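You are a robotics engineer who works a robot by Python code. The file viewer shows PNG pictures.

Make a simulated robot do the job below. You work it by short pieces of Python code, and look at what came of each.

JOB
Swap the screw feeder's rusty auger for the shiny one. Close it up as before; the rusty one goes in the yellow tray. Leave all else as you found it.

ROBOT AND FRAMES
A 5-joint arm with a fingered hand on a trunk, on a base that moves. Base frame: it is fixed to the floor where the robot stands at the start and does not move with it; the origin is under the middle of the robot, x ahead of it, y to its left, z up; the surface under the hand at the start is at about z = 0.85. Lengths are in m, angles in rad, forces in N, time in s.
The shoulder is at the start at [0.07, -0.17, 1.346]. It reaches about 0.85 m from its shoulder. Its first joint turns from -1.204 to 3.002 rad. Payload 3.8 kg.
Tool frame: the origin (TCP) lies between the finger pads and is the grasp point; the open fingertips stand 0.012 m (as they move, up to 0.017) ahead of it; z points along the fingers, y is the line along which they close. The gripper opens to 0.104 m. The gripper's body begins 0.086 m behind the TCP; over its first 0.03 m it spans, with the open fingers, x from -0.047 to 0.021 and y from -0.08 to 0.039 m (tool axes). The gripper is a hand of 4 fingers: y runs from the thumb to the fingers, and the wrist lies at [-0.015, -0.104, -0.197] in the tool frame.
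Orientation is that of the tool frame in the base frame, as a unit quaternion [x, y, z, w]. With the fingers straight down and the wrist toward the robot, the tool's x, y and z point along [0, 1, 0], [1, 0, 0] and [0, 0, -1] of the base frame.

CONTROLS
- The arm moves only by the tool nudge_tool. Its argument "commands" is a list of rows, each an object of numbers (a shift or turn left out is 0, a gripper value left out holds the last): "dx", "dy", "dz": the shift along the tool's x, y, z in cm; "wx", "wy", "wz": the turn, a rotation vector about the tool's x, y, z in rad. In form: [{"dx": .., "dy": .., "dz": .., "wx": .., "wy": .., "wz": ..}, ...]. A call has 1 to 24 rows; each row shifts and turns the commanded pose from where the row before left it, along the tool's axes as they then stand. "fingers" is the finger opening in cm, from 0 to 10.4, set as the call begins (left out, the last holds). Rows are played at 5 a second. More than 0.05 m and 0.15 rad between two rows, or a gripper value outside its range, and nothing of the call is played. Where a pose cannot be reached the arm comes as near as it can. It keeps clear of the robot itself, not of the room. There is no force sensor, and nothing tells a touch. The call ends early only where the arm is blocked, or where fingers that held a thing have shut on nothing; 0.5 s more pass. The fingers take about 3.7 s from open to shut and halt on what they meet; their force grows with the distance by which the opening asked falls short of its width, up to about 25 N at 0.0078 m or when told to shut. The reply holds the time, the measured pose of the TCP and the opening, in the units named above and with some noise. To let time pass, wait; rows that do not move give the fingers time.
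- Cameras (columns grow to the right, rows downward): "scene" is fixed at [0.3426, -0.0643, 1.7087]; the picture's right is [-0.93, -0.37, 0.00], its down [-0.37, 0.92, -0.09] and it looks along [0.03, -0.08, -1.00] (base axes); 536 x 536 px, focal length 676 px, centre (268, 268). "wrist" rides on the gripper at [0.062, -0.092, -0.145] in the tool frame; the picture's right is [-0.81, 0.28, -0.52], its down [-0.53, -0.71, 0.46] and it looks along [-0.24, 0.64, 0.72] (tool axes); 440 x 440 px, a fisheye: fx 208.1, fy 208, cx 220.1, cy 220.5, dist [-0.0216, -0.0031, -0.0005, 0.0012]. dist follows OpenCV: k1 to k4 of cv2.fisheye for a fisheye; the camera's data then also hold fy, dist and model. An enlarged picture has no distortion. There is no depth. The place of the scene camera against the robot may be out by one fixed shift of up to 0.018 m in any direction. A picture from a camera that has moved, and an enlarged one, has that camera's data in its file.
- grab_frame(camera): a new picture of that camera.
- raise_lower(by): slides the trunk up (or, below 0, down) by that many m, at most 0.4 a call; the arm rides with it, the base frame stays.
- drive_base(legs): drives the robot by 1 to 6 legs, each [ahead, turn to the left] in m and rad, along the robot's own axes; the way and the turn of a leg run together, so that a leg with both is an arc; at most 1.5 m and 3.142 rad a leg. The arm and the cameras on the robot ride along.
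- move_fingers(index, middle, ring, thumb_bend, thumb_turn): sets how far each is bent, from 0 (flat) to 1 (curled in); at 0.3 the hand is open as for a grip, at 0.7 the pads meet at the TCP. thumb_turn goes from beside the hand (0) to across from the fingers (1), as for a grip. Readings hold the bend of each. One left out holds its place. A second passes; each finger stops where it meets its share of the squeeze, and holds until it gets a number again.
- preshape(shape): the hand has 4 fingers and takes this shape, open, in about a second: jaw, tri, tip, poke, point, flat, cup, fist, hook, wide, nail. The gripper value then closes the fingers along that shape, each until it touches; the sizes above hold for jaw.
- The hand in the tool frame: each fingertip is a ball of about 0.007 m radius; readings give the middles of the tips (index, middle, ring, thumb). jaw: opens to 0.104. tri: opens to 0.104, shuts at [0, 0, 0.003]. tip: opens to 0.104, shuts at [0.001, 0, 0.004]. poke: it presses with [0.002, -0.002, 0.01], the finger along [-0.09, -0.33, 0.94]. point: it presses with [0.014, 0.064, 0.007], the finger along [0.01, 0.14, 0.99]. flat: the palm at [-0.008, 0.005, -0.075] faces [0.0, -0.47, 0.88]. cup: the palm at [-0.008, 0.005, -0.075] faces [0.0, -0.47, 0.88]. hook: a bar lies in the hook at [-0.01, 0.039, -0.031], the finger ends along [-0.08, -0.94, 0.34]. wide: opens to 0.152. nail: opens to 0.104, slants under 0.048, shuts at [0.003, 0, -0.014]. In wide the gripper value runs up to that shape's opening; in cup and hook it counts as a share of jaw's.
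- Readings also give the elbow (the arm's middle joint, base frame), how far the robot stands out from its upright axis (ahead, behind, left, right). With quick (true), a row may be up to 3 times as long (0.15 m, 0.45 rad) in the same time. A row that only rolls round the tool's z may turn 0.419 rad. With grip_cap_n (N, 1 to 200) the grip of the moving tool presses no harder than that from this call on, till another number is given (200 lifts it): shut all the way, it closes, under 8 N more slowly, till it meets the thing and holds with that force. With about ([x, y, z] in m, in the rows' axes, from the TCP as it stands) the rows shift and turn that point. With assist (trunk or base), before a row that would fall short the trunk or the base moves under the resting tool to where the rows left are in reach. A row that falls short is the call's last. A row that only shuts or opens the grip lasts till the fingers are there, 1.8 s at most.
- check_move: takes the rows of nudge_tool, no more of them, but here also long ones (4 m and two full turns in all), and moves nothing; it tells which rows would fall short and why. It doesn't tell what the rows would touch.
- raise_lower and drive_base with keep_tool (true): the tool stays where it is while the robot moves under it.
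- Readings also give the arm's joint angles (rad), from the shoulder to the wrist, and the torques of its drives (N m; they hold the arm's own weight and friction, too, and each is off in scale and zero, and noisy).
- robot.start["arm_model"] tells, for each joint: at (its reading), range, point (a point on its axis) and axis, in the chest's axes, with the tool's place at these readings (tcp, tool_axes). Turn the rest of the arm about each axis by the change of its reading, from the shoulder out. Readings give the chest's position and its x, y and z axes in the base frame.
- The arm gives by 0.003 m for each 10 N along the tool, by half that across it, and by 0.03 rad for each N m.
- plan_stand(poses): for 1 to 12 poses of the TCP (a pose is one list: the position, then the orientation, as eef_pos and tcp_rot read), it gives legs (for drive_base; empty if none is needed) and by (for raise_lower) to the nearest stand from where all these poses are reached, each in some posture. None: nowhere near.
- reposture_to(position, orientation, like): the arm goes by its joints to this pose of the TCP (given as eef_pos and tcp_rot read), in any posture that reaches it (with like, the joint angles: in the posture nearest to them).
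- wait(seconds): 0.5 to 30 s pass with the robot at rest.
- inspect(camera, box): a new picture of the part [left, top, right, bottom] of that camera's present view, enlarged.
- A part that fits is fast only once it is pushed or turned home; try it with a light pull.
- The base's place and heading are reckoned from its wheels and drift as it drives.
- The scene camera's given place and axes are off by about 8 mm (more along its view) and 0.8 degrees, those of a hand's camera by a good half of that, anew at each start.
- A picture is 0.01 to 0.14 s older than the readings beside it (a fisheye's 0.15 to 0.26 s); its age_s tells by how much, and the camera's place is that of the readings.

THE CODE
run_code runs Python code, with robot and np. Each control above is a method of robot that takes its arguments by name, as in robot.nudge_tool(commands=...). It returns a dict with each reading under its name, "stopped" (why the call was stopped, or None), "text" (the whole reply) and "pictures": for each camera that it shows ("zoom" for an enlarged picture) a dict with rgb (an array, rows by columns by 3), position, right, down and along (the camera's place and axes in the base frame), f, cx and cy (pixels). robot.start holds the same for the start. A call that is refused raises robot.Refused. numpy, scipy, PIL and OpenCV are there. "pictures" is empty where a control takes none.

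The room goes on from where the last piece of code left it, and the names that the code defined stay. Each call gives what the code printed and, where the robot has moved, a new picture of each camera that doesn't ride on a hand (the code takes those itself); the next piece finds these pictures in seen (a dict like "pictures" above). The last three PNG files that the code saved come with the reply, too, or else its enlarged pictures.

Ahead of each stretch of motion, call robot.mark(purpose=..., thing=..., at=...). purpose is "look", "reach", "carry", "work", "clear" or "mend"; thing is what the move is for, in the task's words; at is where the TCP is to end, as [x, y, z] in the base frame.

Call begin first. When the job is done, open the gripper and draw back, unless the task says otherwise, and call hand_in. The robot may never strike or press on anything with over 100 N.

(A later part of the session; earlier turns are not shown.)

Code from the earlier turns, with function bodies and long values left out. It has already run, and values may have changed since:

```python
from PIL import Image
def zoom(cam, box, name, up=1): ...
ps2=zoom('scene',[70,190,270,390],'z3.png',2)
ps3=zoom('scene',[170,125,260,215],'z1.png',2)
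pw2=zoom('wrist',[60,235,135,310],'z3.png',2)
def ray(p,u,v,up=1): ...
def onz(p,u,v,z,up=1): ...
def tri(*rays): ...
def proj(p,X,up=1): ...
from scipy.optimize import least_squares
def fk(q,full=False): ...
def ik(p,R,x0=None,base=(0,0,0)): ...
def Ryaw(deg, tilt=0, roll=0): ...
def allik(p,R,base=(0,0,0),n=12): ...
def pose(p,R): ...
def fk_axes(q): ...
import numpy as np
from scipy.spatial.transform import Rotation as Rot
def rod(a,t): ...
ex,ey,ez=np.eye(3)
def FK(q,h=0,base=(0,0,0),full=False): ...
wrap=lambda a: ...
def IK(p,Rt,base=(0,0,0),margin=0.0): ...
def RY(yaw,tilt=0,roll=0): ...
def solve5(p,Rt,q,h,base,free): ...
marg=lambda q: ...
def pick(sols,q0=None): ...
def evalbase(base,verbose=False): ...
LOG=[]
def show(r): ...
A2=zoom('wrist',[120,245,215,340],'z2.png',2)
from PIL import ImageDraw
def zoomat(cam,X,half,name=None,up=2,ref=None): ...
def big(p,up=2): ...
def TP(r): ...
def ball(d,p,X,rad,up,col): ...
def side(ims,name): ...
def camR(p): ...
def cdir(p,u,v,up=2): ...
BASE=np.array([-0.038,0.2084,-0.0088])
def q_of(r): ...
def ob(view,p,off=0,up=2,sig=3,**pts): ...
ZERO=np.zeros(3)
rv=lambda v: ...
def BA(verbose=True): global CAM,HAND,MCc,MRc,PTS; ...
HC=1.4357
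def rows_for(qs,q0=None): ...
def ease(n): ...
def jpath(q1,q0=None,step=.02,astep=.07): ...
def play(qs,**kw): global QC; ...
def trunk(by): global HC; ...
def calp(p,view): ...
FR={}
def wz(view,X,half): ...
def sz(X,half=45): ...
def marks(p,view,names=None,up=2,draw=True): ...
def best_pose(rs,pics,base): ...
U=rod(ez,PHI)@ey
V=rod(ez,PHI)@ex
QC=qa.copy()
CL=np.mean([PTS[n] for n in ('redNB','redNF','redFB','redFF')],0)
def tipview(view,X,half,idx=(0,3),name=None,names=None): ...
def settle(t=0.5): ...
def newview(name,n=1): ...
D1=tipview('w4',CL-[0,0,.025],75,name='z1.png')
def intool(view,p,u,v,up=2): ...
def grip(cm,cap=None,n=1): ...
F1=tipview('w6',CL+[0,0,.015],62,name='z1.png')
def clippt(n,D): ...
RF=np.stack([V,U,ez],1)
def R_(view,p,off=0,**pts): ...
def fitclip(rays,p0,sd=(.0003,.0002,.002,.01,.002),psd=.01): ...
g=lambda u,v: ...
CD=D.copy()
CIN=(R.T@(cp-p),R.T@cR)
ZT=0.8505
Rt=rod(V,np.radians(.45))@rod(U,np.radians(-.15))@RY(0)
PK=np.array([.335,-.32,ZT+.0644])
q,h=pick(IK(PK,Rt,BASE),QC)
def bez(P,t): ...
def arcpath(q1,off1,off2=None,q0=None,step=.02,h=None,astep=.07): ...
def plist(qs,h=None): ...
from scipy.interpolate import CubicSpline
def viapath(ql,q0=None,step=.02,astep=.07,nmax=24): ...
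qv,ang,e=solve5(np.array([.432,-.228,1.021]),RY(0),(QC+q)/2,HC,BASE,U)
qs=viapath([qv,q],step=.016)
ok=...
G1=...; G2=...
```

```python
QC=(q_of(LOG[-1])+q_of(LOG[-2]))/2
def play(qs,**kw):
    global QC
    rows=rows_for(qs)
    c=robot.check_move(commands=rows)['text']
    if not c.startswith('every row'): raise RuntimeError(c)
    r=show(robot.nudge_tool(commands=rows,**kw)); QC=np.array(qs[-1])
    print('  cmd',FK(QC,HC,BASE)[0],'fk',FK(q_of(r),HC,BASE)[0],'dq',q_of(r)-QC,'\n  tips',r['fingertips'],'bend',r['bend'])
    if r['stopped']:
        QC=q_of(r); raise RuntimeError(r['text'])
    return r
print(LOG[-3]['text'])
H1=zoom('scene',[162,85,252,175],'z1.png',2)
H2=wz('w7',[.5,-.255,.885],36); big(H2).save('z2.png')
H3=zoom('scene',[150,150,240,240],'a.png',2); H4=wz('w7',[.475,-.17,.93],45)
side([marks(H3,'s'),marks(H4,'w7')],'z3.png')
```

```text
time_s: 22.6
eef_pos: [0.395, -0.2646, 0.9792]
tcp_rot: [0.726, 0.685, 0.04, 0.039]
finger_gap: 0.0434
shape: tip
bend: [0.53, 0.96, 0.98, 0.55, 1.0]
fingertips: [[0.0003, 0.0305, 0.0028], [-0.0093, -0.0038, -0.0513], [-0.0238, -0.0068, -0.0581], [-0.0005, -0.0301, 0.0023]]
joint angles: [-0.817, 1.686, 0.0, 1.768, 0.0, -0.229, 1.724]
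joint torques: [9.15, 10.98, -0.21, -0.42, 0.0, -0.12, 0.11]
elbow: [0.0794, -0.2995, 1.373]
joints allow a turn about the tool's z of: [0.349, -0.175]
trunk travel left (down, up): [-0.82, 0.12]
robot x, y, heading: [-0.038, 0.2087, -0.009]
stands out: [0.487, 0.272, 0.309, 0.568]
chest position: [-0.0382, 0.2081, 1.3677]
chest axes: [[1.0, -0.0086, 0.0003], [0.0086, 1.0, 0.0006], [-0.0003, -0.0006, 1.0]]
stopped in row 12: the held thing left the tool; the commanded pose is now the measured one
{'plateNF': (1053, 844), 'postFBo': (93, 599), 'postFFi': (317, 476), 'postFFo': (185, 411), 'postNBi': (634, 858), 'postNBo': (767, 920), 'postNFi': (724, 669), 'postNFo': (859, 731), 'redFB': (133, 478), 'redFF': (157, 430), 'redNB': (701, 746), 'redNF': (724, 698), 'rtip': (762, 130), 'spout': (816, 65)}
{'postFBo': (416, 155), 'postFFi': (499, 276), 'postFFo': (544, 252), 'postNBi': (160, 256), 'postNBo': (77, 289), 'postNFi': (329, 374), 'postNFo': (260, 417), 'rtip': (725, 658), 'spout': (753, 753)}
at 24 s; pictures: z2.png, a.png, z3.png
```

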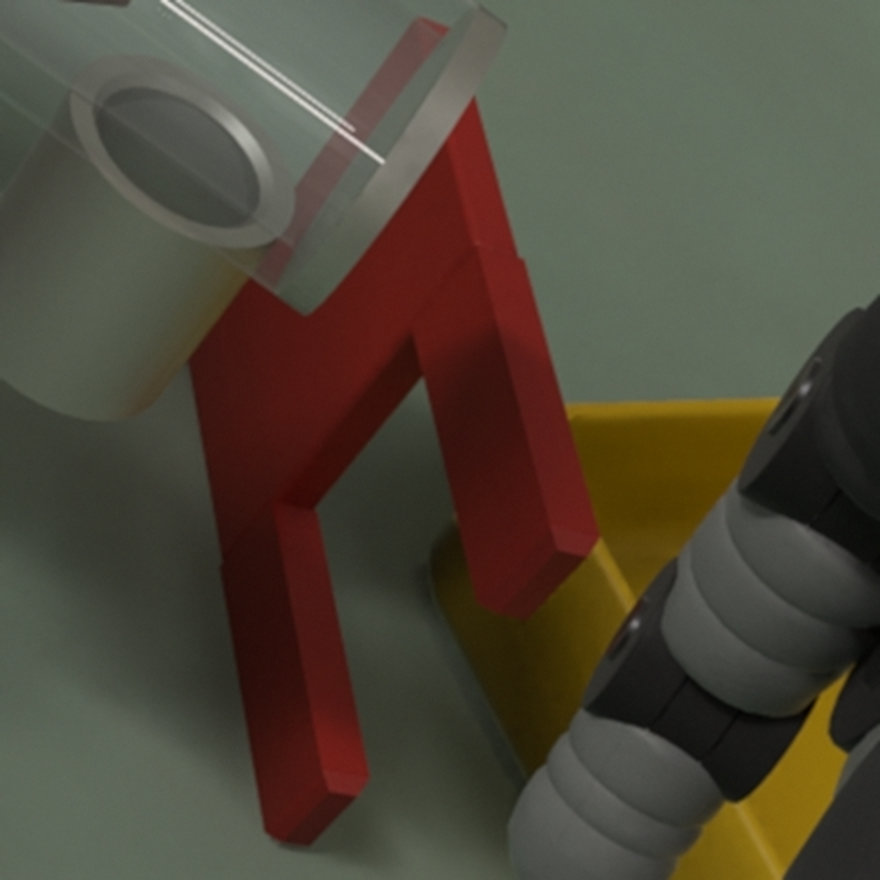

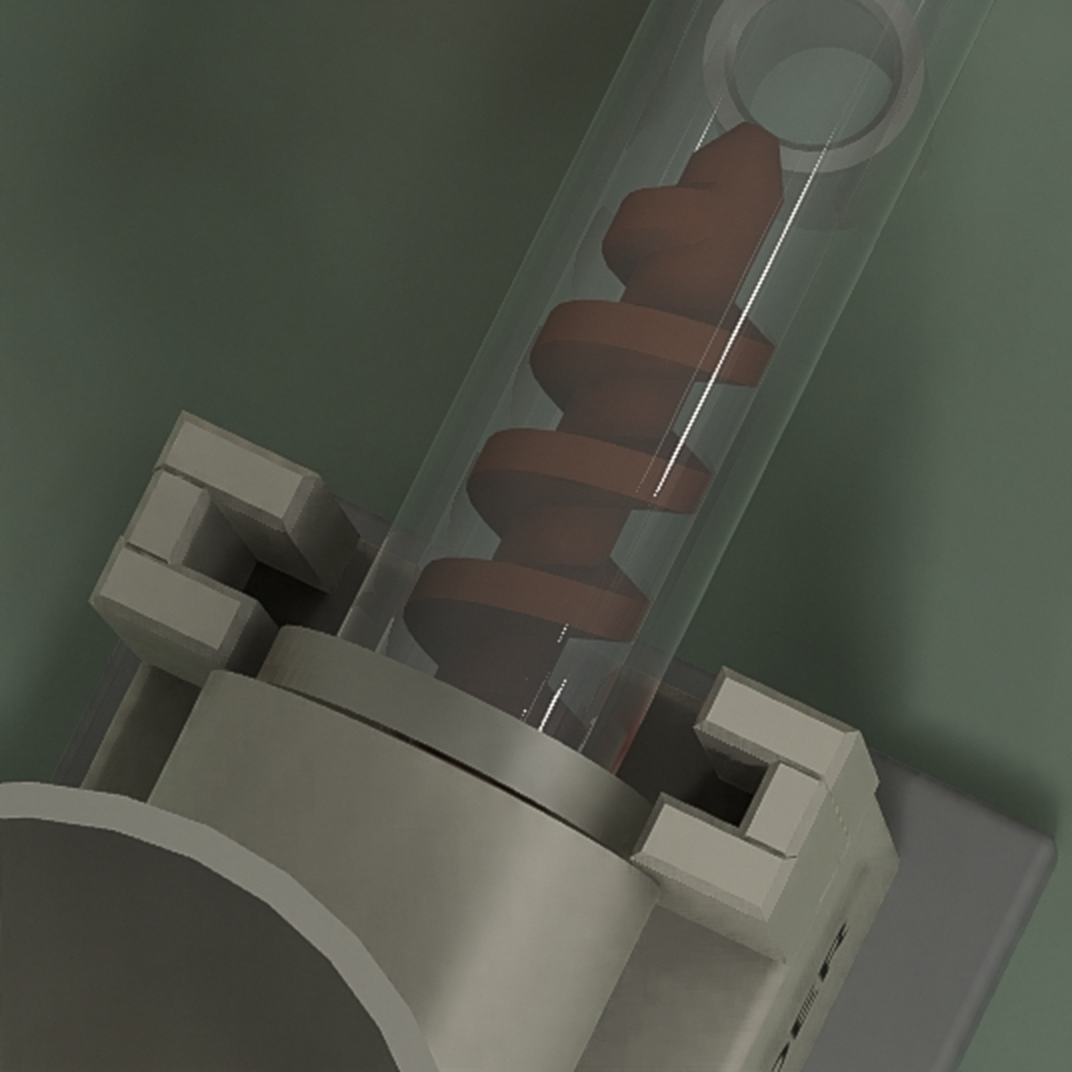

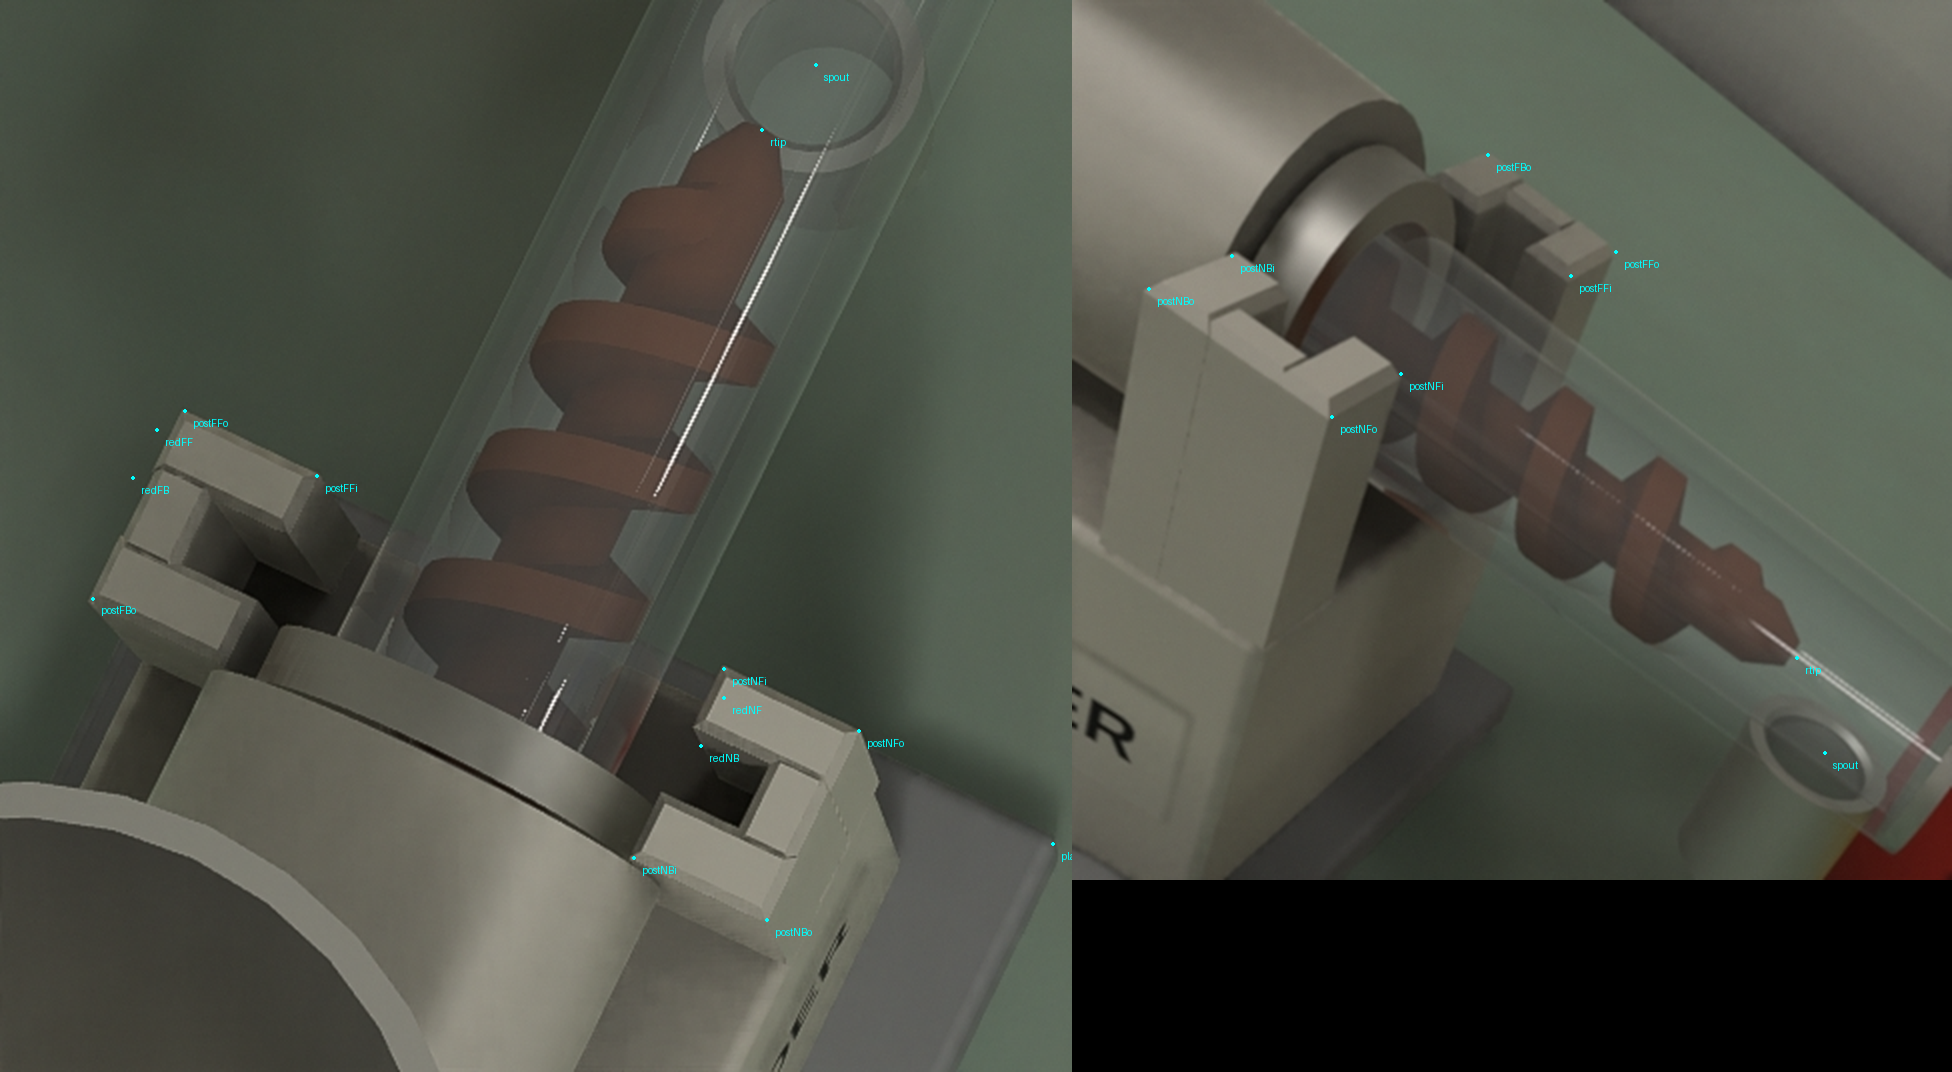

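```python
ob('w7',H4,off=1072,postFBo=(1488,154),postFFi=(1571,277),postFFo=(1615,252),postNBi=(1234,254),postNBo=(1148,289),postNFi=(1401,374),postNFo=(1331,416),rtip=(1794,654),spout=(1818,752))
big(H1).save('z1.png')
H5=wz('w7',PTS['restFF'],22);H6=wz('w7',(PTS['bolt2']+PTS['plateNF'])/2,45)
side([marks(H5,'w7'),marks(H6,'w7')],'z2.png')
for n,a,b in (('DIP',(194,301),(H2,628,640)),('PIP',(170,256),(H2,793,400)),('IP',(927,645),(G1,485,553)),('itip',(287,300),(G1,632,126))):
    print(n,tri(intool(('s','w7'),G2,*a),intool('w7',*b)))
print(LOG[-1]['fingertips'])
big(FR['w7']).save('z3.png')
```

```text
{'chFF1': (246, 286), 'restFF': (509, 414), 'stip': (344, 595)}
{'bolt2': (289, 316), 'chFF1': (161, 765), 'chFF2': (9, 693), 'plateNF': (826, 686), 'postNBi': (858, 218), 'postNBo': (806, 239), 'restFF': (311, 838)}
DIP (array([ 0.0085,  0.0394, -0.009 ]), [0.0003, 0.0003])
PIP (array([ 0.0124,  0.0433, -0.0347]), [0.0004, 0.0004])
IP (array([ 0.0087, -0.0397, -0.0173]), [0.0004, 0.0004])
itip (array([0.0007, 0.0312, 0.0034]), [0.0, 0.0])
[[-0.0002, 0.031, 0.0032], [-0.0094, -0.0032, -0.0468], [-0.0244, -0.0077, -0.0554], [0.0013, -0.0315, 0.0031]]
at 24 s; pictures: z1.png, z2.png, z3.png
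```

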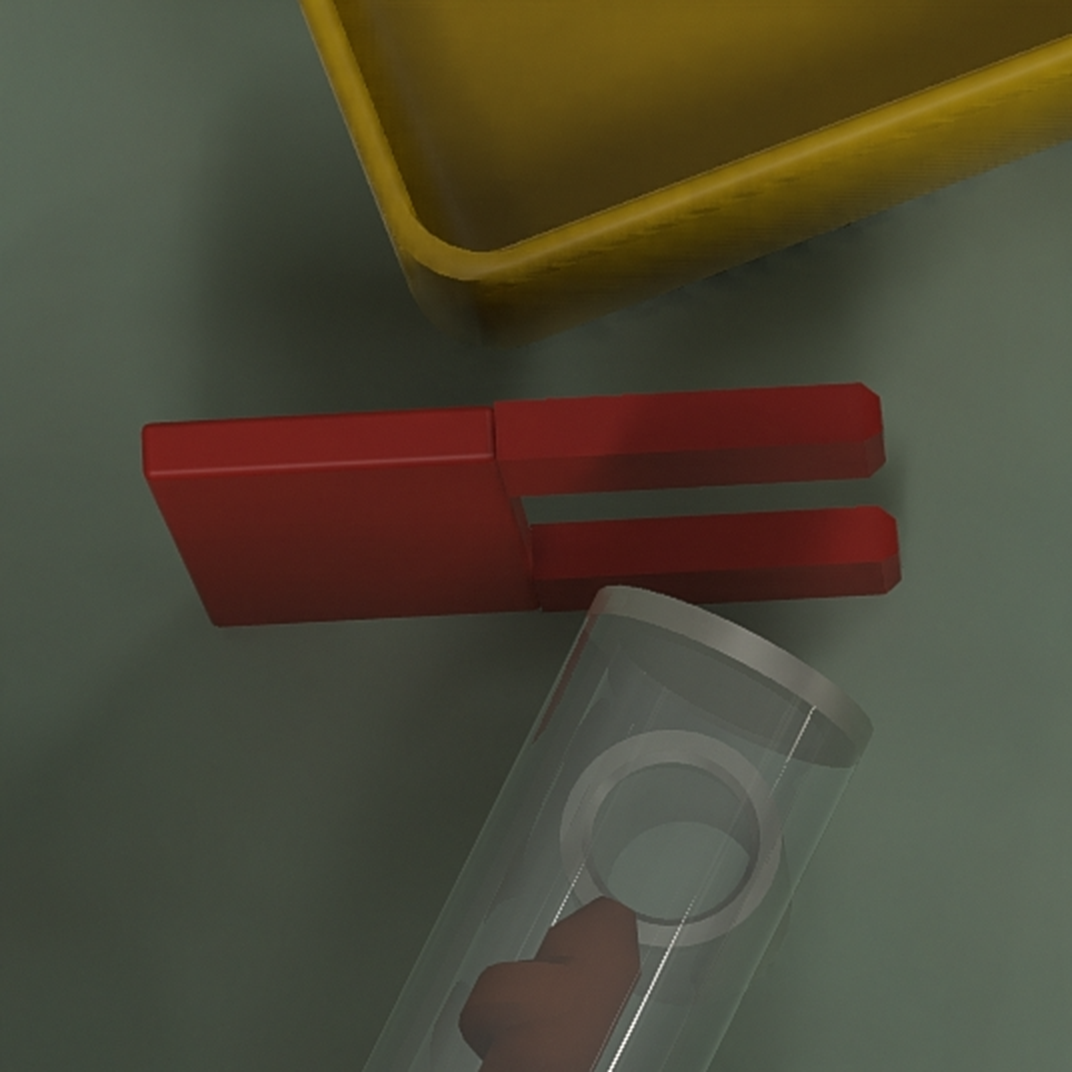

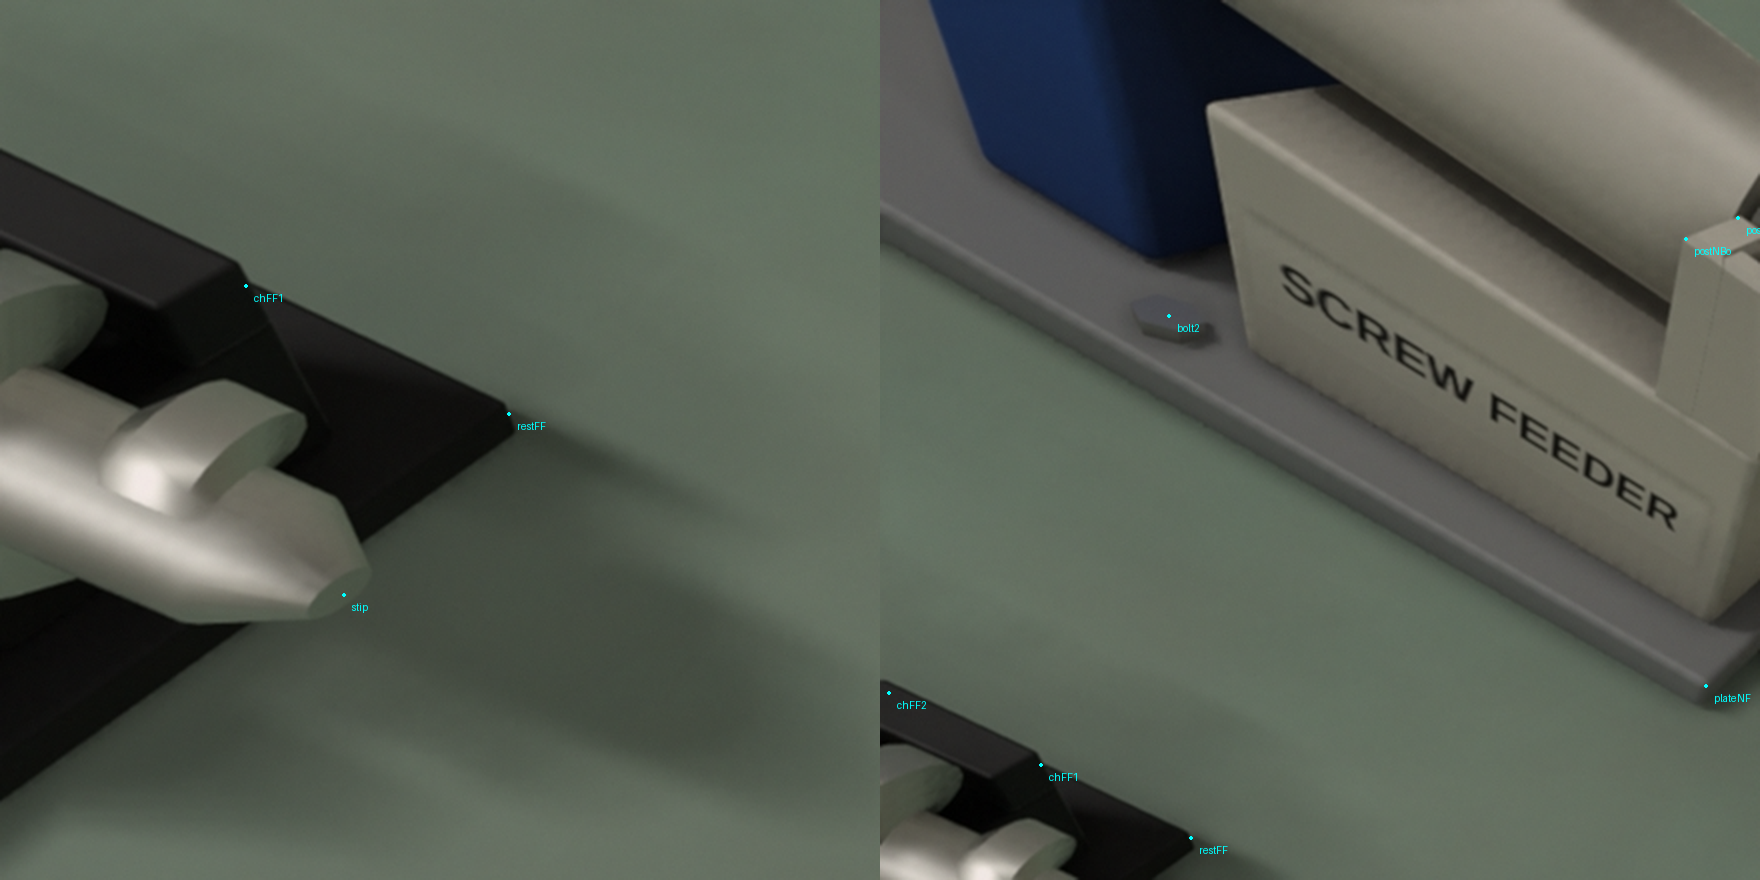

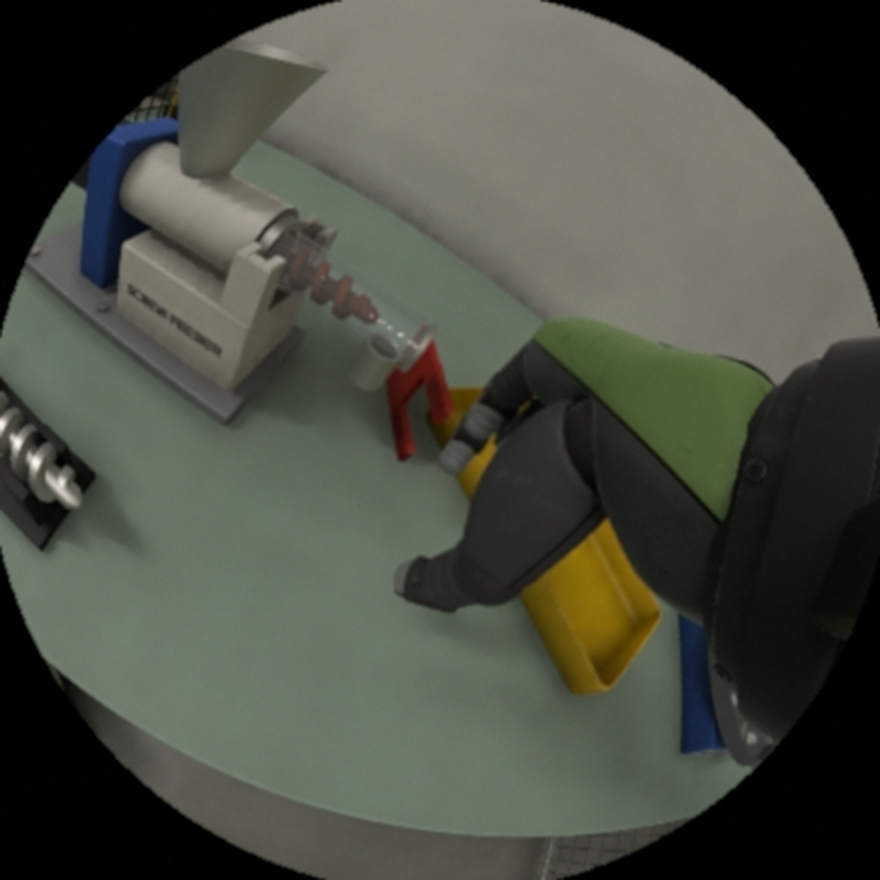

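```python
ob('w7',H5,sig=5,chFF1=(239,264),restFF=(504,403),stip=(339,592))
ob('w7',H6,off=880,bolt2=(1168,314),plateNF=(1704,685))
BA(False)
CL=np.mean([PTS[n] for n in ('redNB','redNF','redFB','redFF')],0)
GC=np.mean([PTS[n] for n in ('postNBo','postNFo','postFBo','postFFo')],0)
print('CL',CL,'GC',GC,{n:PTS[n] for n in ('rtip','stip','spout','restFF','chFF1','plateNF','hop','tray1')})
def fitclip(rays,p0,Rg=None,sd=(.0002,.0001,.0005,.0005,.0005),psd=.01,extra=None):
    Rg=RF if Rg is None else Rg
    def f(x):
        R=rv(x[3:6])@Rg; D=CD+x[6:]
        r=[np.cross(x[:3]+R@clippt(n,D)-o,d)/.0003 for n,o,d in rays]
        return np.concatenate(r+[x[6:]/np.array(sd),(x[:3]-p0)/psd]+([] if extra is None else [np.atleast_1d(extra(x[:3],R))]))
    r=least_squares(f,np.r_[p0,np.zeros(8)],x_scale=.001,loss='soft_l1',f_scale=2); s_=np.sqrt(np.diag(np.linalg.inv(r.jac.T@r.jac)))
    x=r.x; R=rv(x[3:6])@Rg
    print('top',x[:3],'+-',s_[:3],'rot deg (own axes)',np.degrees(Rg.T@x[3:6]),'+-',np.degrees(s_[3:6]),'\ndims',CD+x[6:],'res',{n:round(float(np.linalg.norm(r.fun[3*i:3*i+3])*.3),2) for i,(n,o,d) in enumerate(rays)})
    return x[:3],R,CD+x[6:]
def Rside(deg):
    a=np.radians(deg); zc=np.array([np.cos(a),np.sin(a),0]); return np.stack([-ez,np.cross(zc,-ez),zc],1)
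rays=R_('s',H1,NBt=(146,473),NFt=(144,426),FBt=(219,626),NBj=(496,458),NFj=(494,403),NBb=(864,436),NFb=(861,382),nBb=(870,477),FBb=(887,594),fBb=(882,560),fFb=(880,506))+R_('w7',H2,NBb=(556,531),nBb=(479,605),FBb=(265,834),fBb=(328,778),fFb=(368,775),NBj=(478,246),NFj=(524,260),FBj=(222,566),fBj=(275,501),nBj=(412,320),NBt=(420,19))
cp,cR,D=fitclip(rays,np.array([.54,-.23,.88]),Rside(24),sd=(.001,.0005,.002,.002,.001)); CD=D
print(cR,[ (n,cp+cR@clippt(n,CD)) for n in ('NBt','FBt','NBb','FBb')])
# circles: fit centre and radius from edge picks
def fitcircle(obs,c0,n,r0):
    def f(x):
        out=[]
        for o,d in obs:
            t=((x[:3]-o)@n)/(d@n); X=o+t*d; rad=X-x[:3]; tang=np.cross(n,rad)/np.linalg.norm(rad)
            P=x[:3]+rad/np.linalg.norm(rad)*x[3]; m=np.cross(tang,d); m/=np.linalg.norm(m)
            out.append((P-o)@m)
        return np.r_[np.array(out)/.0003,(x[:3]-c0)/.02]
    r=least_squares(f,np.r_[c0,r0],x_scale=.001); print('circle',r.x,'rel',RF.T@(r.x[:3]-GC),'res mm',(r.fun[:-3]*.3).round(1)); return r.x
E_=lambda view,p,pts,off=0,up=2:[ray(calp(p,view),u-off,v,up) for u,v in pts]
HOP=fitcircle(E_('s',ps2,[(218,350),(430,137),(642,350),(430,560)])+E_('w1',A2,[(287,130),(540,388),(754,170)])+E_('w4',D1,[(300,206),(524,30),(100,156)])+E_('w6',F1,[(382,125),(110,360)]),PTS['hop'],ez,.04)
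CAP=fitcircle(E_('s',ps3,[(520,110),(600,131),(700,184),(777,250)])+E_('w7',H2,[(507,25),(472,108),(400,211),(310,315)])+E_('w0',pw2,[(835,388),(770,484),(705,566)]),PTS['rtip']-U*.028,U,.014)
```

```text
scene [0.0123 0.0074 0.0005 0.0106 0.0156 0.0021] 
mount [-0.0036  0.0003  0.0045 -0.0009  0.0046 -0.0035] +- [0.0012 0.0018 0.002  0.0031 0.0029 0.004 ] 
odo [0.002  0.008  0.0114] cost 25.623425733611576
rms mm 0.27169754161455056 [('w1', 'shank', np.float64(1.3)), ('w0', 'postFFi', np.float64(1.1)), ('w1', 'redFB', np.float64(0.8)), ('w1', 'plateNB', np.float64(0.7)), ('w0', 'redFB', np.float64(0.6)), ('w1', 'chFF2', np.float64(0.6))]
w0 [ 0.0073  0.0267  0.0837  0.0353  0.0703 -0.0164]
w1 [ 0.4896  0.2385 -0.0417 -0.0193 -0.0117  0.3076]
w2 [-0.6738  0.0403 -0.0237  0.4278 -0.0162 -0.2856]
w3 [ 0.1372 -0.3573 -0.3347  0.0052 -0.3445 -0.4236]
w4 [ 0.0104  0.1408  0.2708 -0.1895  0.3335  0.3302]
w5 [-0.  0. -0.  0. -0. -0.]
w6 [-0.  0.  0.  0. -0.  0.]
w7 [-0.047  -0.1167  0.0389 -0.1724 -0.1124  0.1435]
CL [ 0.4765 -0.1421  0.9867] GC [ 0.4763 -0.1418  0.9459] {'rtip': array([ 0.4728, -0.2026,  0.9319]), 'stip': array([ 0.332 , -0.1302,  0.8862]), 'spout': array([ 0.4719, -0.2125,  0.921 ]), 'restFF': array([ 0.3577, -0.1133,  0.8564]), 'chFF1': array([ 0.35 , -0.107,  0.884]), 'plateNF': array([ 0.426 , -0.1568,  0.8593]), 'hop': array([ 0.4824, -0.0714,  1.0216]), 'tray1': array([ 0.5213, -0.2672,  0.8844])}
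top [ 0.5388 -0.2321  0.8783] +- [0.0002 0.0002 0.0002] rot deg (own axes) [-1.2701  0.1626  0.3768] +- [0.1929 0.2226 0.1657] 
dims [0.0578 0.0057 0.0356 0.0731 0.0131] res {'NBt': 0.07, 'NFt': 0.1, 'FBt': 0.32, 'NBj': 0.19, 'NFj': 0.08, 'NBb': 0.31, 'NFb': 0.11, 'nBb': 0.26, 'FBb': 0.22, 'fBb': 0.71, 'fFb': 0.57, 'FBj': 0.13, 'fBj': 0.16, 'nBj': 0.67}
[[-0.0053 -0.4269  0.9043]
 [ 0.0048  0.9043  0.4269]
 [-1.      0.0066 -0.0028]] [('NBt', array([ 0.5375, -0.2302,  0.9068])), ('FBt', array([ 0.5372, -0.2299,  0.8498])), ('NBb', array([ 0.4716, -0.2608,  0.9074])), ('FBb', array([ 0.4713, -0.2606,  0.8496]))]
circle [ 0.481  -0.0714  1.0294  0.0397] rel [0.0005 0.0706 0.0834] res mm [ 0.1  0.2  0.1  0.2 -0.2  0.2  0.5 -0.1 -0.3 -0.3 -0.6  0.2]
circle [ 0.4714 -0.2306  0.9279  0.0137] rel [ 0.0005 -0.089  -0.018 ] res mm [ 0.6 -0.2 -0.5  0.6  1.3 -1.4 -1.3  0.8 -1.7  1.  -1.6]
at 24 s; pictures: none, as the robot has not moved
```

```python
ZT=0.850
CP1,CR1=cp.copy(),Rside(25.3)
def Rgrasp(beta,s=1,tilt=0):
    b=np.radians(beta); zt=np.array([np.sin(b),0,-np.cos(b)]); yt=s*ey
    return np.stack([np.cross(yt,zt),yt,zt],1)@rod(ex,np.radians(tilt))
gp=np.array([-.018,0,-.02])
fmt=lambda sols:[(np.round(q,2).tolist(),round(float(h),3)) for q,h in sols]
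for s_ in (1,-1):
    for beta in (0,15,30,45,60,75,90,105):
        Rg=Rgrasp(beta,s_)
        print(s_,beta,'pick',fmt(IK(CP1+CR1@gp,CR1@Rg,BASE)))
        print('      in  ',fmt(IK(CL+RF@gp,RF@Rg,BASE)),' flipped',fmt(IK(CL+RF@rod(ez,np.pi)@gp,RF@rod(ez,np.pi)@Rg,BASE)))
```

```text
1 0 pick []
      in   []  flipped []
1 15 pick []
      in   [([-0.33, 2.41, 1.41, 1.24, 1.23], 0.969), ([-0.63, 2.26, 1.6, 0.83, 0.96], 1.162)]  flipped []
1 30 pick []
      in   [([-0.12, 2.4, 1.43, 1.18, 1.19], 0.879), ([-0.63, 2.06, 1.77, 0.51, 0.66], 1.212)]  flipped []
1 45 pick []
      in   [([0.05, 2.37, 1.48, 1.05, 1.11], 0.819), ([-0.58, 1.82, 1.88, 0.32, 0.35], 1.229)]  flipped []
1 60 pick []
      in   [([0.18, 2.32, 1.56, 0.89, 1.0], 0.773), ([-0.53, 1.54, 1.91, 0.26, -0.0], 1.239)]  flipped []
1 75 pick []
      in   [([0.3, 2.23, 1.66, 0.7, 0.85], 0.738), ([-0.47, 1.27, 1.87, 0.33, -0.35], 1.247)]  flipped []
1 90 pick []
      in   [([0.4, 2.1, 1.77, 0.5, 0.65], 0.715), ([-0.4, 1.05, 1.77, 0.5, -0.65], 1.248)]  flipped []
1 105 pick []
      in   [([0.49, 1.9, 1.87, 0.34, 0.39], 0.703), ([-0.32, 0.9, 1.65, 0.72, -0.87], 1.235)]  flipped []
-1 0 pick []
      in   []  flipped []
-1 15 pick []
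      in   []  flipped []
-1 30 pick []
      in   []  flipped []
-1 45 pick []
      in   []  flipped []
-1 60 pick []
      in   []  flipped []
-1 75 pick []
      in   []  flipped []
-1 90 pick []
      in   []  flipped []
-1 105 pick [([0.27, 0.48, 1.27, -1.04, 1.2], 1.39)]
      in   []  flipped []
at 24 s; pictures: none, as the robot has not moved
```

```python
for beta in (45,60,75,90,105):
    for tilt in (-5,-10,-15,-20,-25,-30):
        s_=[a for a in IK(CP1+CR1@gp,CR1@Rgrasp(beta,1,tilt),BASE) if a[0][0]<.6]
        if s_: print(beta,tilt,fmt(s_)); break
print()
for dh in (0,5,10,15,20,25,30):
    for fw in (0,.03,.06):
        hd=BASE[2]+np.radians(dh); b=np.array([BASE[0]+fw*np.cos(hd),BASE[1]+fw*np.sin(hd),hd]); o=[]
        for beta in (60,75,90):
            for tilt in (0,-5,-10,-15,-20):
                s_=[a for a in IK(CP1+CR1@gp,CR1@Rgrasp(beta,1,tilt),b,.03) if a[0][0]<.6]
                if s_: o.append((beta,tilt,round(max(a[1] for a in s_),2))); break
        e=evalbase(b)
        print(dh,fw,[(a,b_,float(c)) for a,b_,c in o],None if e is None else (e[1],e[3]))
```

```text
0 0 [] (array([1.2, 0.5, 0. , 0.4, 2.2]), array([1.279, 1.316, 1.244, 1.275, 1.339]))
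0 0.03 [] (array([ 2.6,  1.3, -0. , -0.6,  0.4]), array([1.299, 1.329, 1.258, 1.295, 1.362]))
0 0.06 [] (array([ 4.2,  2.4, -0. , -2.3, -2.7]), array([1.319, 1.341, 1.278, 1.317, 1.384]))
5 0 [] (array([ 1.9,  0.9, -0. ,  0.2,  2.7]), array([1.312, 1.347, 1.277, 1.308, 1.371]))
5 0.03 [] (array([ 3.6,  2. , -0. , -1.3,  0.7]), array([1.332, 1.359, 1.3  , 1.33 , 1.393]))
5 0.06 [(90, 0, 1.08)] None
10 0 [] (array([ 3.1,  1.7,  0. , -0. , -9.2]), array([1.342, 1.374, 1.318, 1.341, 1.402]))
10 0.03 [] None
10 0.06 [] None
15 0 [] (array([ 5.6,  3.8, -0. , -0.1, -3.6]), array([1.372, 1.401, 1.38 , 1.375, 1.432]))
15 0.03 [] (array([-7.2, -3.9,  0. ,  0.2, -2.1]), array([1.393, 1.418, 1.447, 1.401, 1.451]))
15 0.06 [] None
20 0 [] None
20 0.03 [] None
20 0.06 [] None
25 0 [] None
25 0.03 [] None
25 0.06 [] None
30 0 [] None
30 0.03 [] None
30 0.06 [] None
at 24 s; pictures: none, as the robot has not moved
```

```python
gm=np.array([-.019,0,-.012])
for beta in (75,85,95,105,115,125,135):
    print(beta,{t:fmt([a for a in IK(CP1+CR1@gm,CR1@Rgrasp(beta,-1,t),BASE,.03)]) for t in (-10,0,10)})
print()
for xy in ((.36,-.3),(.38,-.25),(.36,-.2),(.38,.08)):
    for hd in (-15,0,15,30,45):
        c=np.array([*xy,ZT+.029]); Rc=Rside(hd)
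        a=[(b,round(float(max(x[1] for x in s_)),2)) for b in (85,95,105,115,125,135) if (s_:=IK(c+Rc@gm,Rc@Rgrasp(b,-1),BASE,.03))]
        b_=[(b,round(float(max(x[1] for x in s_)),2)) for b in (45,60,75,90,100) if (s_:=IK(c+Rc@gp,Rc@Rgrasp(b,1),BASE,.03))]
        print(xy,hd,'place',a,'| repick',b_)
```

```text
75 {-10: [], 0: [], 10: []}
85 {-10: [], 0: [], 10: []}
95 {-10: [], 0: [([0.48, 0.54, 1.56, -1.64, 0.99], 1.23)], 10: [([0.56, 0.4, 0.67, -0.92, 0.98], 1.462)]}
105 {-10: [([0.47, 0.63, 1.83, -1.7, 1.12], 1.138)], 0: [([0.29, 0.48, 1.29, -1.08, 1.19], 1.378)], 10: []}
115 {-10: [([0.22, 0.63, 1.76, -1.31, 1.39], 1.231)], 0: [([0.27, 0.44, 0.99, -0.63, 1.29], 1.457)], 10: []}
125 {-10: [([0.1, 0.66, 1.74, -1.09, 1.59], 1.252)], 0: [], 10: [([-0.99, 2.24, 1.67, -0.34, -2.83], 1.209)]}
135 {-10: [([-1.05, 2.31, 1.88, -0.97, -2.63], 1.184), ([0.02, 0.73, 1.78, -0.95, 1.81], 1.234)], 0: [([-0.82, 2.12, 1.87, -0.65, -2.89], 1.152)], 10: [([2.2, 0.49, 0.6, -1.88, 0.78], 0.599)]}

(0.36, -0.3) -15 place [(85, 1.36), (95, 1.39), (105, 1.38), (115, 1.34), (125, 1.29), (135, 1.24)] | repick [(60, 1.08), (75, 1.19), (90, 1.25), (100, 1.27)]
(0.36, -0.3) 0 place [(85, 1.39), (95, 1.42), (105, 1.42), (115, 1.38), (125, 1.31)] | repick [(100, 1.25)]
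(0.36, -0.3) 15 place [(85, 1.42), (95, 1.46), (105, 1.47), (115, 1.44)] | repick []
(0.36, -0.3) 30 place [(85, 1.47), (115, 1.32), (125, 1.38), (135, 1.45)] | repick []
(0.36, -0.3) 45 place [(105, 1.33), (115, 1.33), (125, 1.35), (135, 1.35)] | repick []
(0.38, -0.25) -15 place [(105, 1.29), (115, 1.27), (125, 1.23), (135, 1.18)] | repick [(60, 1.09), (75, 1.19), (90, 1.25), (100, 1.27)]
(0.38, -0.25) 0 place [(95, 1.34), (105, 1.35), (115, 1.33), (125, 1.28)] | repick [(90, 1.24), (100, 1.25)]
(0.38, -0.25) 15 place [(85, 1.34), (95, 1.4), (105, 1.41), (115, 1.39), (125, 1.3)] | repick [(100, 1.24)]
(0.38, -0.25) 30 place [(85, 1.4), (95, 1.46), (115, 1.29), (125, 1.34), (135, 1.48)] | repick []
(0.38, -0.25) 45 place [(85, 1.47), (105, 1.31), (115, 1.31), (125, 1.33), (135, 1.34)] | repick []
(0.36, -0.2) -15 place [] | repick [(60, 1.16), (75, 1.24), (90, 1.28), (100, 1.3)]
(0.36, -0.2) 0 place [(105, 1.29), (115, 1.27), (125, 1.24), (135, 1.18)] | repick [(90, 1.27), (100, 1.29)]
(0.36, -0.2) 15 place [(95, 1.34), (105, 1.35), (115, 1.33)] | repick [(100, 1.28)]
(0.36, -0.2) 30 place [(85, 1.34), (95, 1.4), (105, 1.43), (115, 1.41)] | repick []
(0.36, -0.2) 45 place [(85, 1.41), (105, 1.3), (115, 1.31), (125, 1.35), (135, 1.38)] | repick []
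(0.38, 0.08) -15 place [] | repick []
(0.38, 0.08) 0 place [] | repick []
(0.38, 0.08) 15 place [] | repick []
(0.38, 0.08) 30 place [] | repick []
(0.38, 0.08) 45 place [] | repick []
at 24 s; pictures: none, as the robot has not moved
```

```python
C=np.array([GC[0],GC[1],.931])
out=[]
for hd in range(0,61,10):
  for bx in (-.09,-.06,-.03,0):
    for by in np.arange(-.2,.21,.03):
        b=(bx,by,np.radians(hd))
        pk=[(be,round(float(max(x[1] for x in s_)),2)) for be in (60,75,90) if (s_:=[a for a in IK(CP1+CR1@gp,CR1@Rgrasp(be,1),b,.05) if a[0][0]<.6]) and [a for a in IK(CL+RF@gp,RF@Rgrasp(be,1),b,.05) if .95<a[1]<1.43]]
        if not pk: continue
        pl=[]
        for tilt in (-20,-10,0,10):
            for q,h in IK(C-U*.085,RY(0,tilt),b,.05):
                if q[0]>.6 or h>1.44: continue
                a=[solve5(C-U*d,RY(0,tilt),q,h,b,U) for d in (.02,.05,.12,.15)]
                if max(x[2] for x in a)<1e-5 and min(marg(x[0]) for x in a)>.04:
                    an=[0]+[x[1] for x in a]; pl.append((tilt,round(float(max(an)-min(an)),1)))
        sh=[t for t in (-20,-10,0,10) if [a for a in IK([.336,-.055,.887],RY(0,t),b,.03) if a[1]<1.43 and a[0][0]<.6]]
        if pl: print(hd,bx,round(by,2),'clip',pk,'pull',pl,'shiny',sh)
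print('shiny now',{t:fmt(IK([.336,-.055,.887],RY(0,t),BASE)) for t in (-10,0,10)})
```

```text
20 -0.06 -0.05 clip [(90, 1.05)] pull [(-10, 11.0)] shiny []
20 -0.03 -0.08 clip [(90, 1.11)] pull [(-10, 15.2)] shiny []
20 -0.03 -0.05 clip [(75, 1.07), (90, 1.16)] pull [(-10, 9.0)] shiny []
20 -0.03 -0.02 clip [(75, 1.13), (90, 1.18)] pull [(-10, 5.4)] shiny []
20 -0.03 0.01 clip [(75, 1.16), (90, 1.2)] pull [(-10, 3.1)] shiny []
20 0 -0.08 clip [(90, 1.18)] pull [(-10, 14.7)] shiny []
20 0 -0.05 clip [(75, 1.16), (90, 1.21)] pull [(-10, 7.3)] shiny []
30 -0.06 -0.17 clip [(90, 1.12)] pull [(0, 18.3)] shiny []
30 -0.06 -0.14 clip [(75, 1.06)] pull [(-10, 13.8)] shiny []
30 -0.06 -0.08 clip [(60, 1.04)] pull [(-10, 4.3)] shiny []
30 -0.03 -0.17 clip [(90, 1.18)] pull [(0, 19.3)] shiny []
30 -0.03 -0.14 clip [(75, 1.15)] pull [(0, 13.6)] shiny []
30 0 -0.14 clip [(75, 1.2), (90, 1.24)] pull [(0, 13.6)] shiny []
shiny now {-10: [], 0: [([-0.95, 2.28, 2.49, -0.96, 2.32], 1.218)], 10: [([-1.13, 2.51, 2.3, -0.77, 2.56], 1.276)]}
at 24 s; pictures: none, as the robot has not moved
```

```python
BETA=105
RG1=Rgrasp(BETA,-1)
q,h=pick(IK(CP1+CR1@np.array([-.019,0,-.016]),CR1@RG1,BASE)); print(q,h)
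qs=jpath(q,step=.025,astep=.09)
for a in qs:
    p,R,_,e,w_=FK(a,h+.05,BASE,True); print(p,'z',R[:,2].round(2),'y',R[:,1].round(2),'cam',(p+R@[.062,-.101,-.151]).round(3),'wrist',w_.round(3),'elbow',e.round(3))
robot.mark(purpose='mend',thing='red retaining clip that fell to the bench',at=list(map(float,CP1+CR1@np.array([-.019,0,-.016]))))
r=trunk(h+.055-HC)
r=show(robot.preshape(shape='tri')); print(r['fingertips'],r['bend'])
print(robot.check_move(commands=rows_for(qs))['text'])
```

```text
[ 0.2815  0.4811  1.2823 -1.0645  1.1924] 1.3845210684027363
[ 0.4012 -0.2796  1.0515] z [ 0.15 -0.02 -0.99] y [ 0.98 -0.1   0.15] cam [ 0.286 -0.204  1.185] wrist [ 0.268 -0.279  1.231] elbow [ 0.067 -0.3    1.432]
[ 0.4081 -0.2985  1.0575] z [ 0.19 -0.05 -0.98] y [ 0.97 -0.16  0.2 ] cam [ 0.291 -0.213  1.184] wrist [ 0.266 -0.286  1.23 ] elbow [ 0.055 -0.301  1.421]
[ 0.4143 -0.3206  1.0634] z [ 0.24 -0.09 -0.97] y [ 0.94 -0.23  0.26] cam [ 0.298 -0.224  1.182] wrist [ 0.265 -0.294  1.228] elbow [ 0.042 -0.301  1.405]
[ 0.4188 -0.3438  1.0676] z [ 0.28 -0.13 -0.95] y [ 0.9  -0.31  0.31] cam [ 0.306 -0.235  1.178] wrist [ 0.264 -0.301  1.223] elbow [ 0.029 -0.299  1.385]
[ 0.4212 -0.3659  1.0686] z [ 0.32 -0.16 -0.93] y [ 0.85 -0.4   0.36] cam [ 0.315 -0.245  1.173] wrist [ 0.264 -0.306  1.216] elbow [ 0.019 -0.294  1.361]
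[ 0.4222 -0.3843  1.0649] z [ 0.34 -0.2  -0.92] y [ 0.78 -0.49  0.39] cam [ 0.325 -0.253  1.165] wrist [ 0.266 -0.308  1.206] elbow [ 0.012 -0.286  1.333]
[ 0.423 -0.397  1.056] z [ 0.34 -0.21 -0.91] y [ 0.71 -0.57  0.4 ] cam [ 0.337 -0.258  1.156] wrist [ 0.272 -0.307  1.194] elbow [ 0.01  -0.275  1.303]
[ 0.4252 -0.402   1.0422] z [ 0.34 -0.22 -0.91] y [ 0.64 -0.66  0.4 ] cam [ 0.351 -0.258  1.145] wrist [ 0.281 -0.301  1.18 ] elbow [ 0.014 -0.261  1.274]
[ 0.4302 -0.3984  1.0249] z [ 0.33 -0.21 -0.92] y [ 0.58 -0.73  0.37] cam [ 0.368 -0.253  1.134] wrist [ 0.294 -0.291  1.166] elbow [ 0.024 -0.245  1.245]
[ 0.439  -0.3863  1.0062] z [ 0.32 -0.18 -0.93] y [ 0.52 -0.79  0.33] cam [ 0.388 -0.243  1.124] wrist [ 0.31  -0.278  1.154] elbow [ 0.038 -0.226  1.219]
[ 0.4515 -0.3665  0.9881] z [ 0.3  -0.13 -0.94] y [ 0.48 -0.84  0.27] cam [ 0.409 -0.229  1.115] wrist [ 0.33  -0.261  1.143] elbow [ 0.056 -0.205  1.198]
[ 0.4668 -0.3411  0.9726] z [ 0.28 -0.08 -0.96] y [ 0.45 -0.87  0.21] cam [ 0.431 -0.211  1.109] wrist [ 0.351 -0.242  1.136] elbow [ 0.076 -0.184  1.181]
[ 0.4835 -0.3126  0.9609] z [ 0.27 -0.02 -0.96] y [ 0.43 -0.89  0.14] cam [ 0.453 -0.191  1.106] wrist [ 0.372 -0.222  1.132] elbow [ 0.096 -0.164  1.169]
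[ 0.4997 -0.2841  0.9532] z [ 0.26  0.03 -0.97] y [ 0.42 -0.9   0.08] cam [ 0.472 -0.171  1.106] wrist [ 0.392 -0.202  1.131] elbow [ 0.114 -0.146  1.161]
[ 0.5138 -0.2586  0.949 ] z [ 0.24  0.08 -0.97] y [ 0.42 -0.9   0.04] cam [ 0.488 -0.153  1.107] wrist [ 0.408 -0.185  1.132] elbow [ 0.13  -0.131  1.156]
[ 0.5243 -0.2389  0.9473] z [ 0.23  0.11 -0.97] y [ 0.43 -0.9   0.  ] cam [ 0.5   -0.139  1.109] wrist [ 0.42  -0.173  1.134] elbow [ 0.141 -0.12   1.154]
stopped: None | t 26.6 pos [0.3958, -0.2673, 1.0513] rot [0.726, 0.685, 0.039, 0.039] gap 0.0478
  q [-0.817, 1.684, 0.0, 1.768, 0.0, -0.229, 1.723] tau [9.47, 10.49, -0.04, -0.33, -0.04, -0.05, 0.08] chest [-0.0365, 0.2101, 1.4414] odo [-0.038, 0.2087, -0.009]
  cmd [ 0.3951 -0.2654  1.0516] dq [ 0.    -0.003 -0.002  0.001 -0.003] h 1.4395210684027362 [-0.892, 0.048]
stopped: None | t 27.4 pos [0.3958, -0.2669, 1.0518] rot [0.726, 0.685, 0.039, 0.039] gap 0.092
  q [-0.817, 1.684, 0.0, 1.768, 0.0, -0.229, 1.724] tau [10.09, 10.4, -0.2, -0.26, -0.01, -0.06, 0.05] chest [-0.0368, 0.2105, 1.4414] odo [-0.038, 0.2087, -0.009]
[[0.0082, 0.0546, 0.004], [-0.0093, 0.0515, 0.0049], [-0.0244, -0.0077, -0.0554], [-0.0001, -0.058, 0.0021]] [0.32, 0.35, 0.95, 0.37, 0.98]
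every row is in reach
fingertips at the last pose, as now bent (base frame): [[0.556, -0.284, 0.951], [0.541, -0.292, 0.946], [0.488, -0.249, 0.999], [0.501, -0.187, 0.951]]
at 28 s; pictures: scene
```

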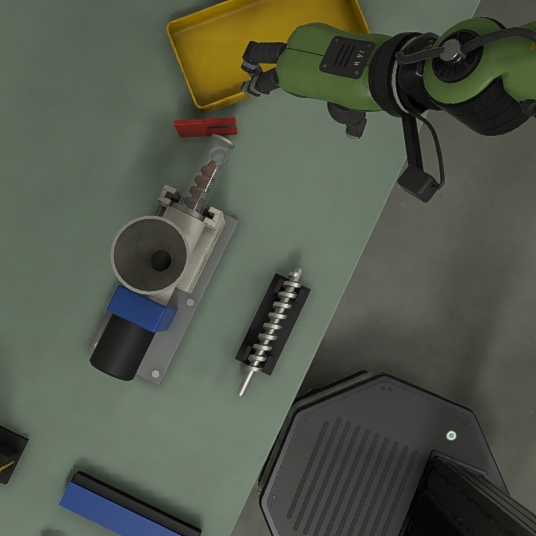

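```python
GP1=np.array([-.024,0,-.017])
q,h=pick(IK(CP1+CR1@GP1,CR1@RG1,BASE)); print(q,h)
r=play(jpath(q,step=.025,astep=.09),fingers=2.6)
r=settle(); print(r['fingertips']); w=newview('w8',2)
def drawclip(im,c,p,R,col='lime',up=2):
    d=ImageDraw.Draw(im)
    for f in 'BF':
        loop=['N%st','F%st','F%sb','f%sb','f%sj','n%sj','n%sb','N%sb','N%st']
        d.line([tuple(proj(c,p+R@clippt(n%f,CD),up)[0]) for n in loop],fill=col)
    return im
I1=tipview('w8',CP1+CR1@[-.04,0,-.03],48,idx=(0,1,2,3),name='z1.png')
drawclip(Image.open('z1.png'),calp(I1,'w8'),CP1,CR1).save('z1.png'); big(w).save('z2.png')
I2=sz(HAND['w8'][0]); big(I2).save('z3.png')
```

```text
[ 0.2789  0.4814  1.2796 -1.0595  1.1936] 1.3911637646507822
stopped: None | t 33.2 pos [0.5247, -0.2386, 0.9519] rot [0.967, 0.216, 0.129, -0.03] gap 0.0257
  q [0.278, 0.482, 0.0, 1.283, 0.0, -1.061, 1.197] tau [15.68, 8.11, -0.15, 4.45, -0.01, 0.46, 0.02] chest [-0.0365, 0.2085, 1.4416] odo [-0.038, 0.2087, -0.009]
  cmd [ 0.5234 -0.2394  0.9506] fk [ 0.5236 -0.2393  0.9515] dq [-0.0009  0.0006  0.0034 -0.0015  0.0034] 
  tips [[0.0078, 0.0209, 0.0039], [-0.0075, 0.0201, 0.0043], [-0.0244, -0.0077, -0.0554], [0.0004, -0.0209, 0.0031]] bend [0.61, 0.6, 0.95, 0.6, 1.0]
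stopped: None | t 33.7 pos [0.5246, -0.2387, 0.9518] rot [0.967, 0.217, 0.13, -0.029] gap 0.0257
  q [0.278, 0.482, 0.0, 1.283, 0.0, -1.059, 1.197] tau [15.02, 8.24, 0.02, 4.49, -0.04, 0.41, 0.04] chest [-0.0368, 0.2082, 1.4416] odo [-0.038, 0.2087, -0.009]
[[0.0078, 0.0209, 0.0039], [-0.0075, 0.0201, 0.0043], [-0.0244, -0.0077, -0.0554], [0.0004, -0.0209, 0.0031]]
w8 [ 0.5238 -0.2393  0.9516] cam [ 0.5249 -0.2385  0.9513] rot err deg [-8.1665 13.67   60.9577]
{'tray1': (419, 342)}
tips [[ 0.5404 -0.2545  0.9499]
 [ 0.5268 -0.26    0.9455]
 [ 0.486  -0.2485  0.9986]
 [ 0.5159 -0.2198  0.9487]]
at 34 s; pictures: scene, z1.png, z2.png, z3.png
```

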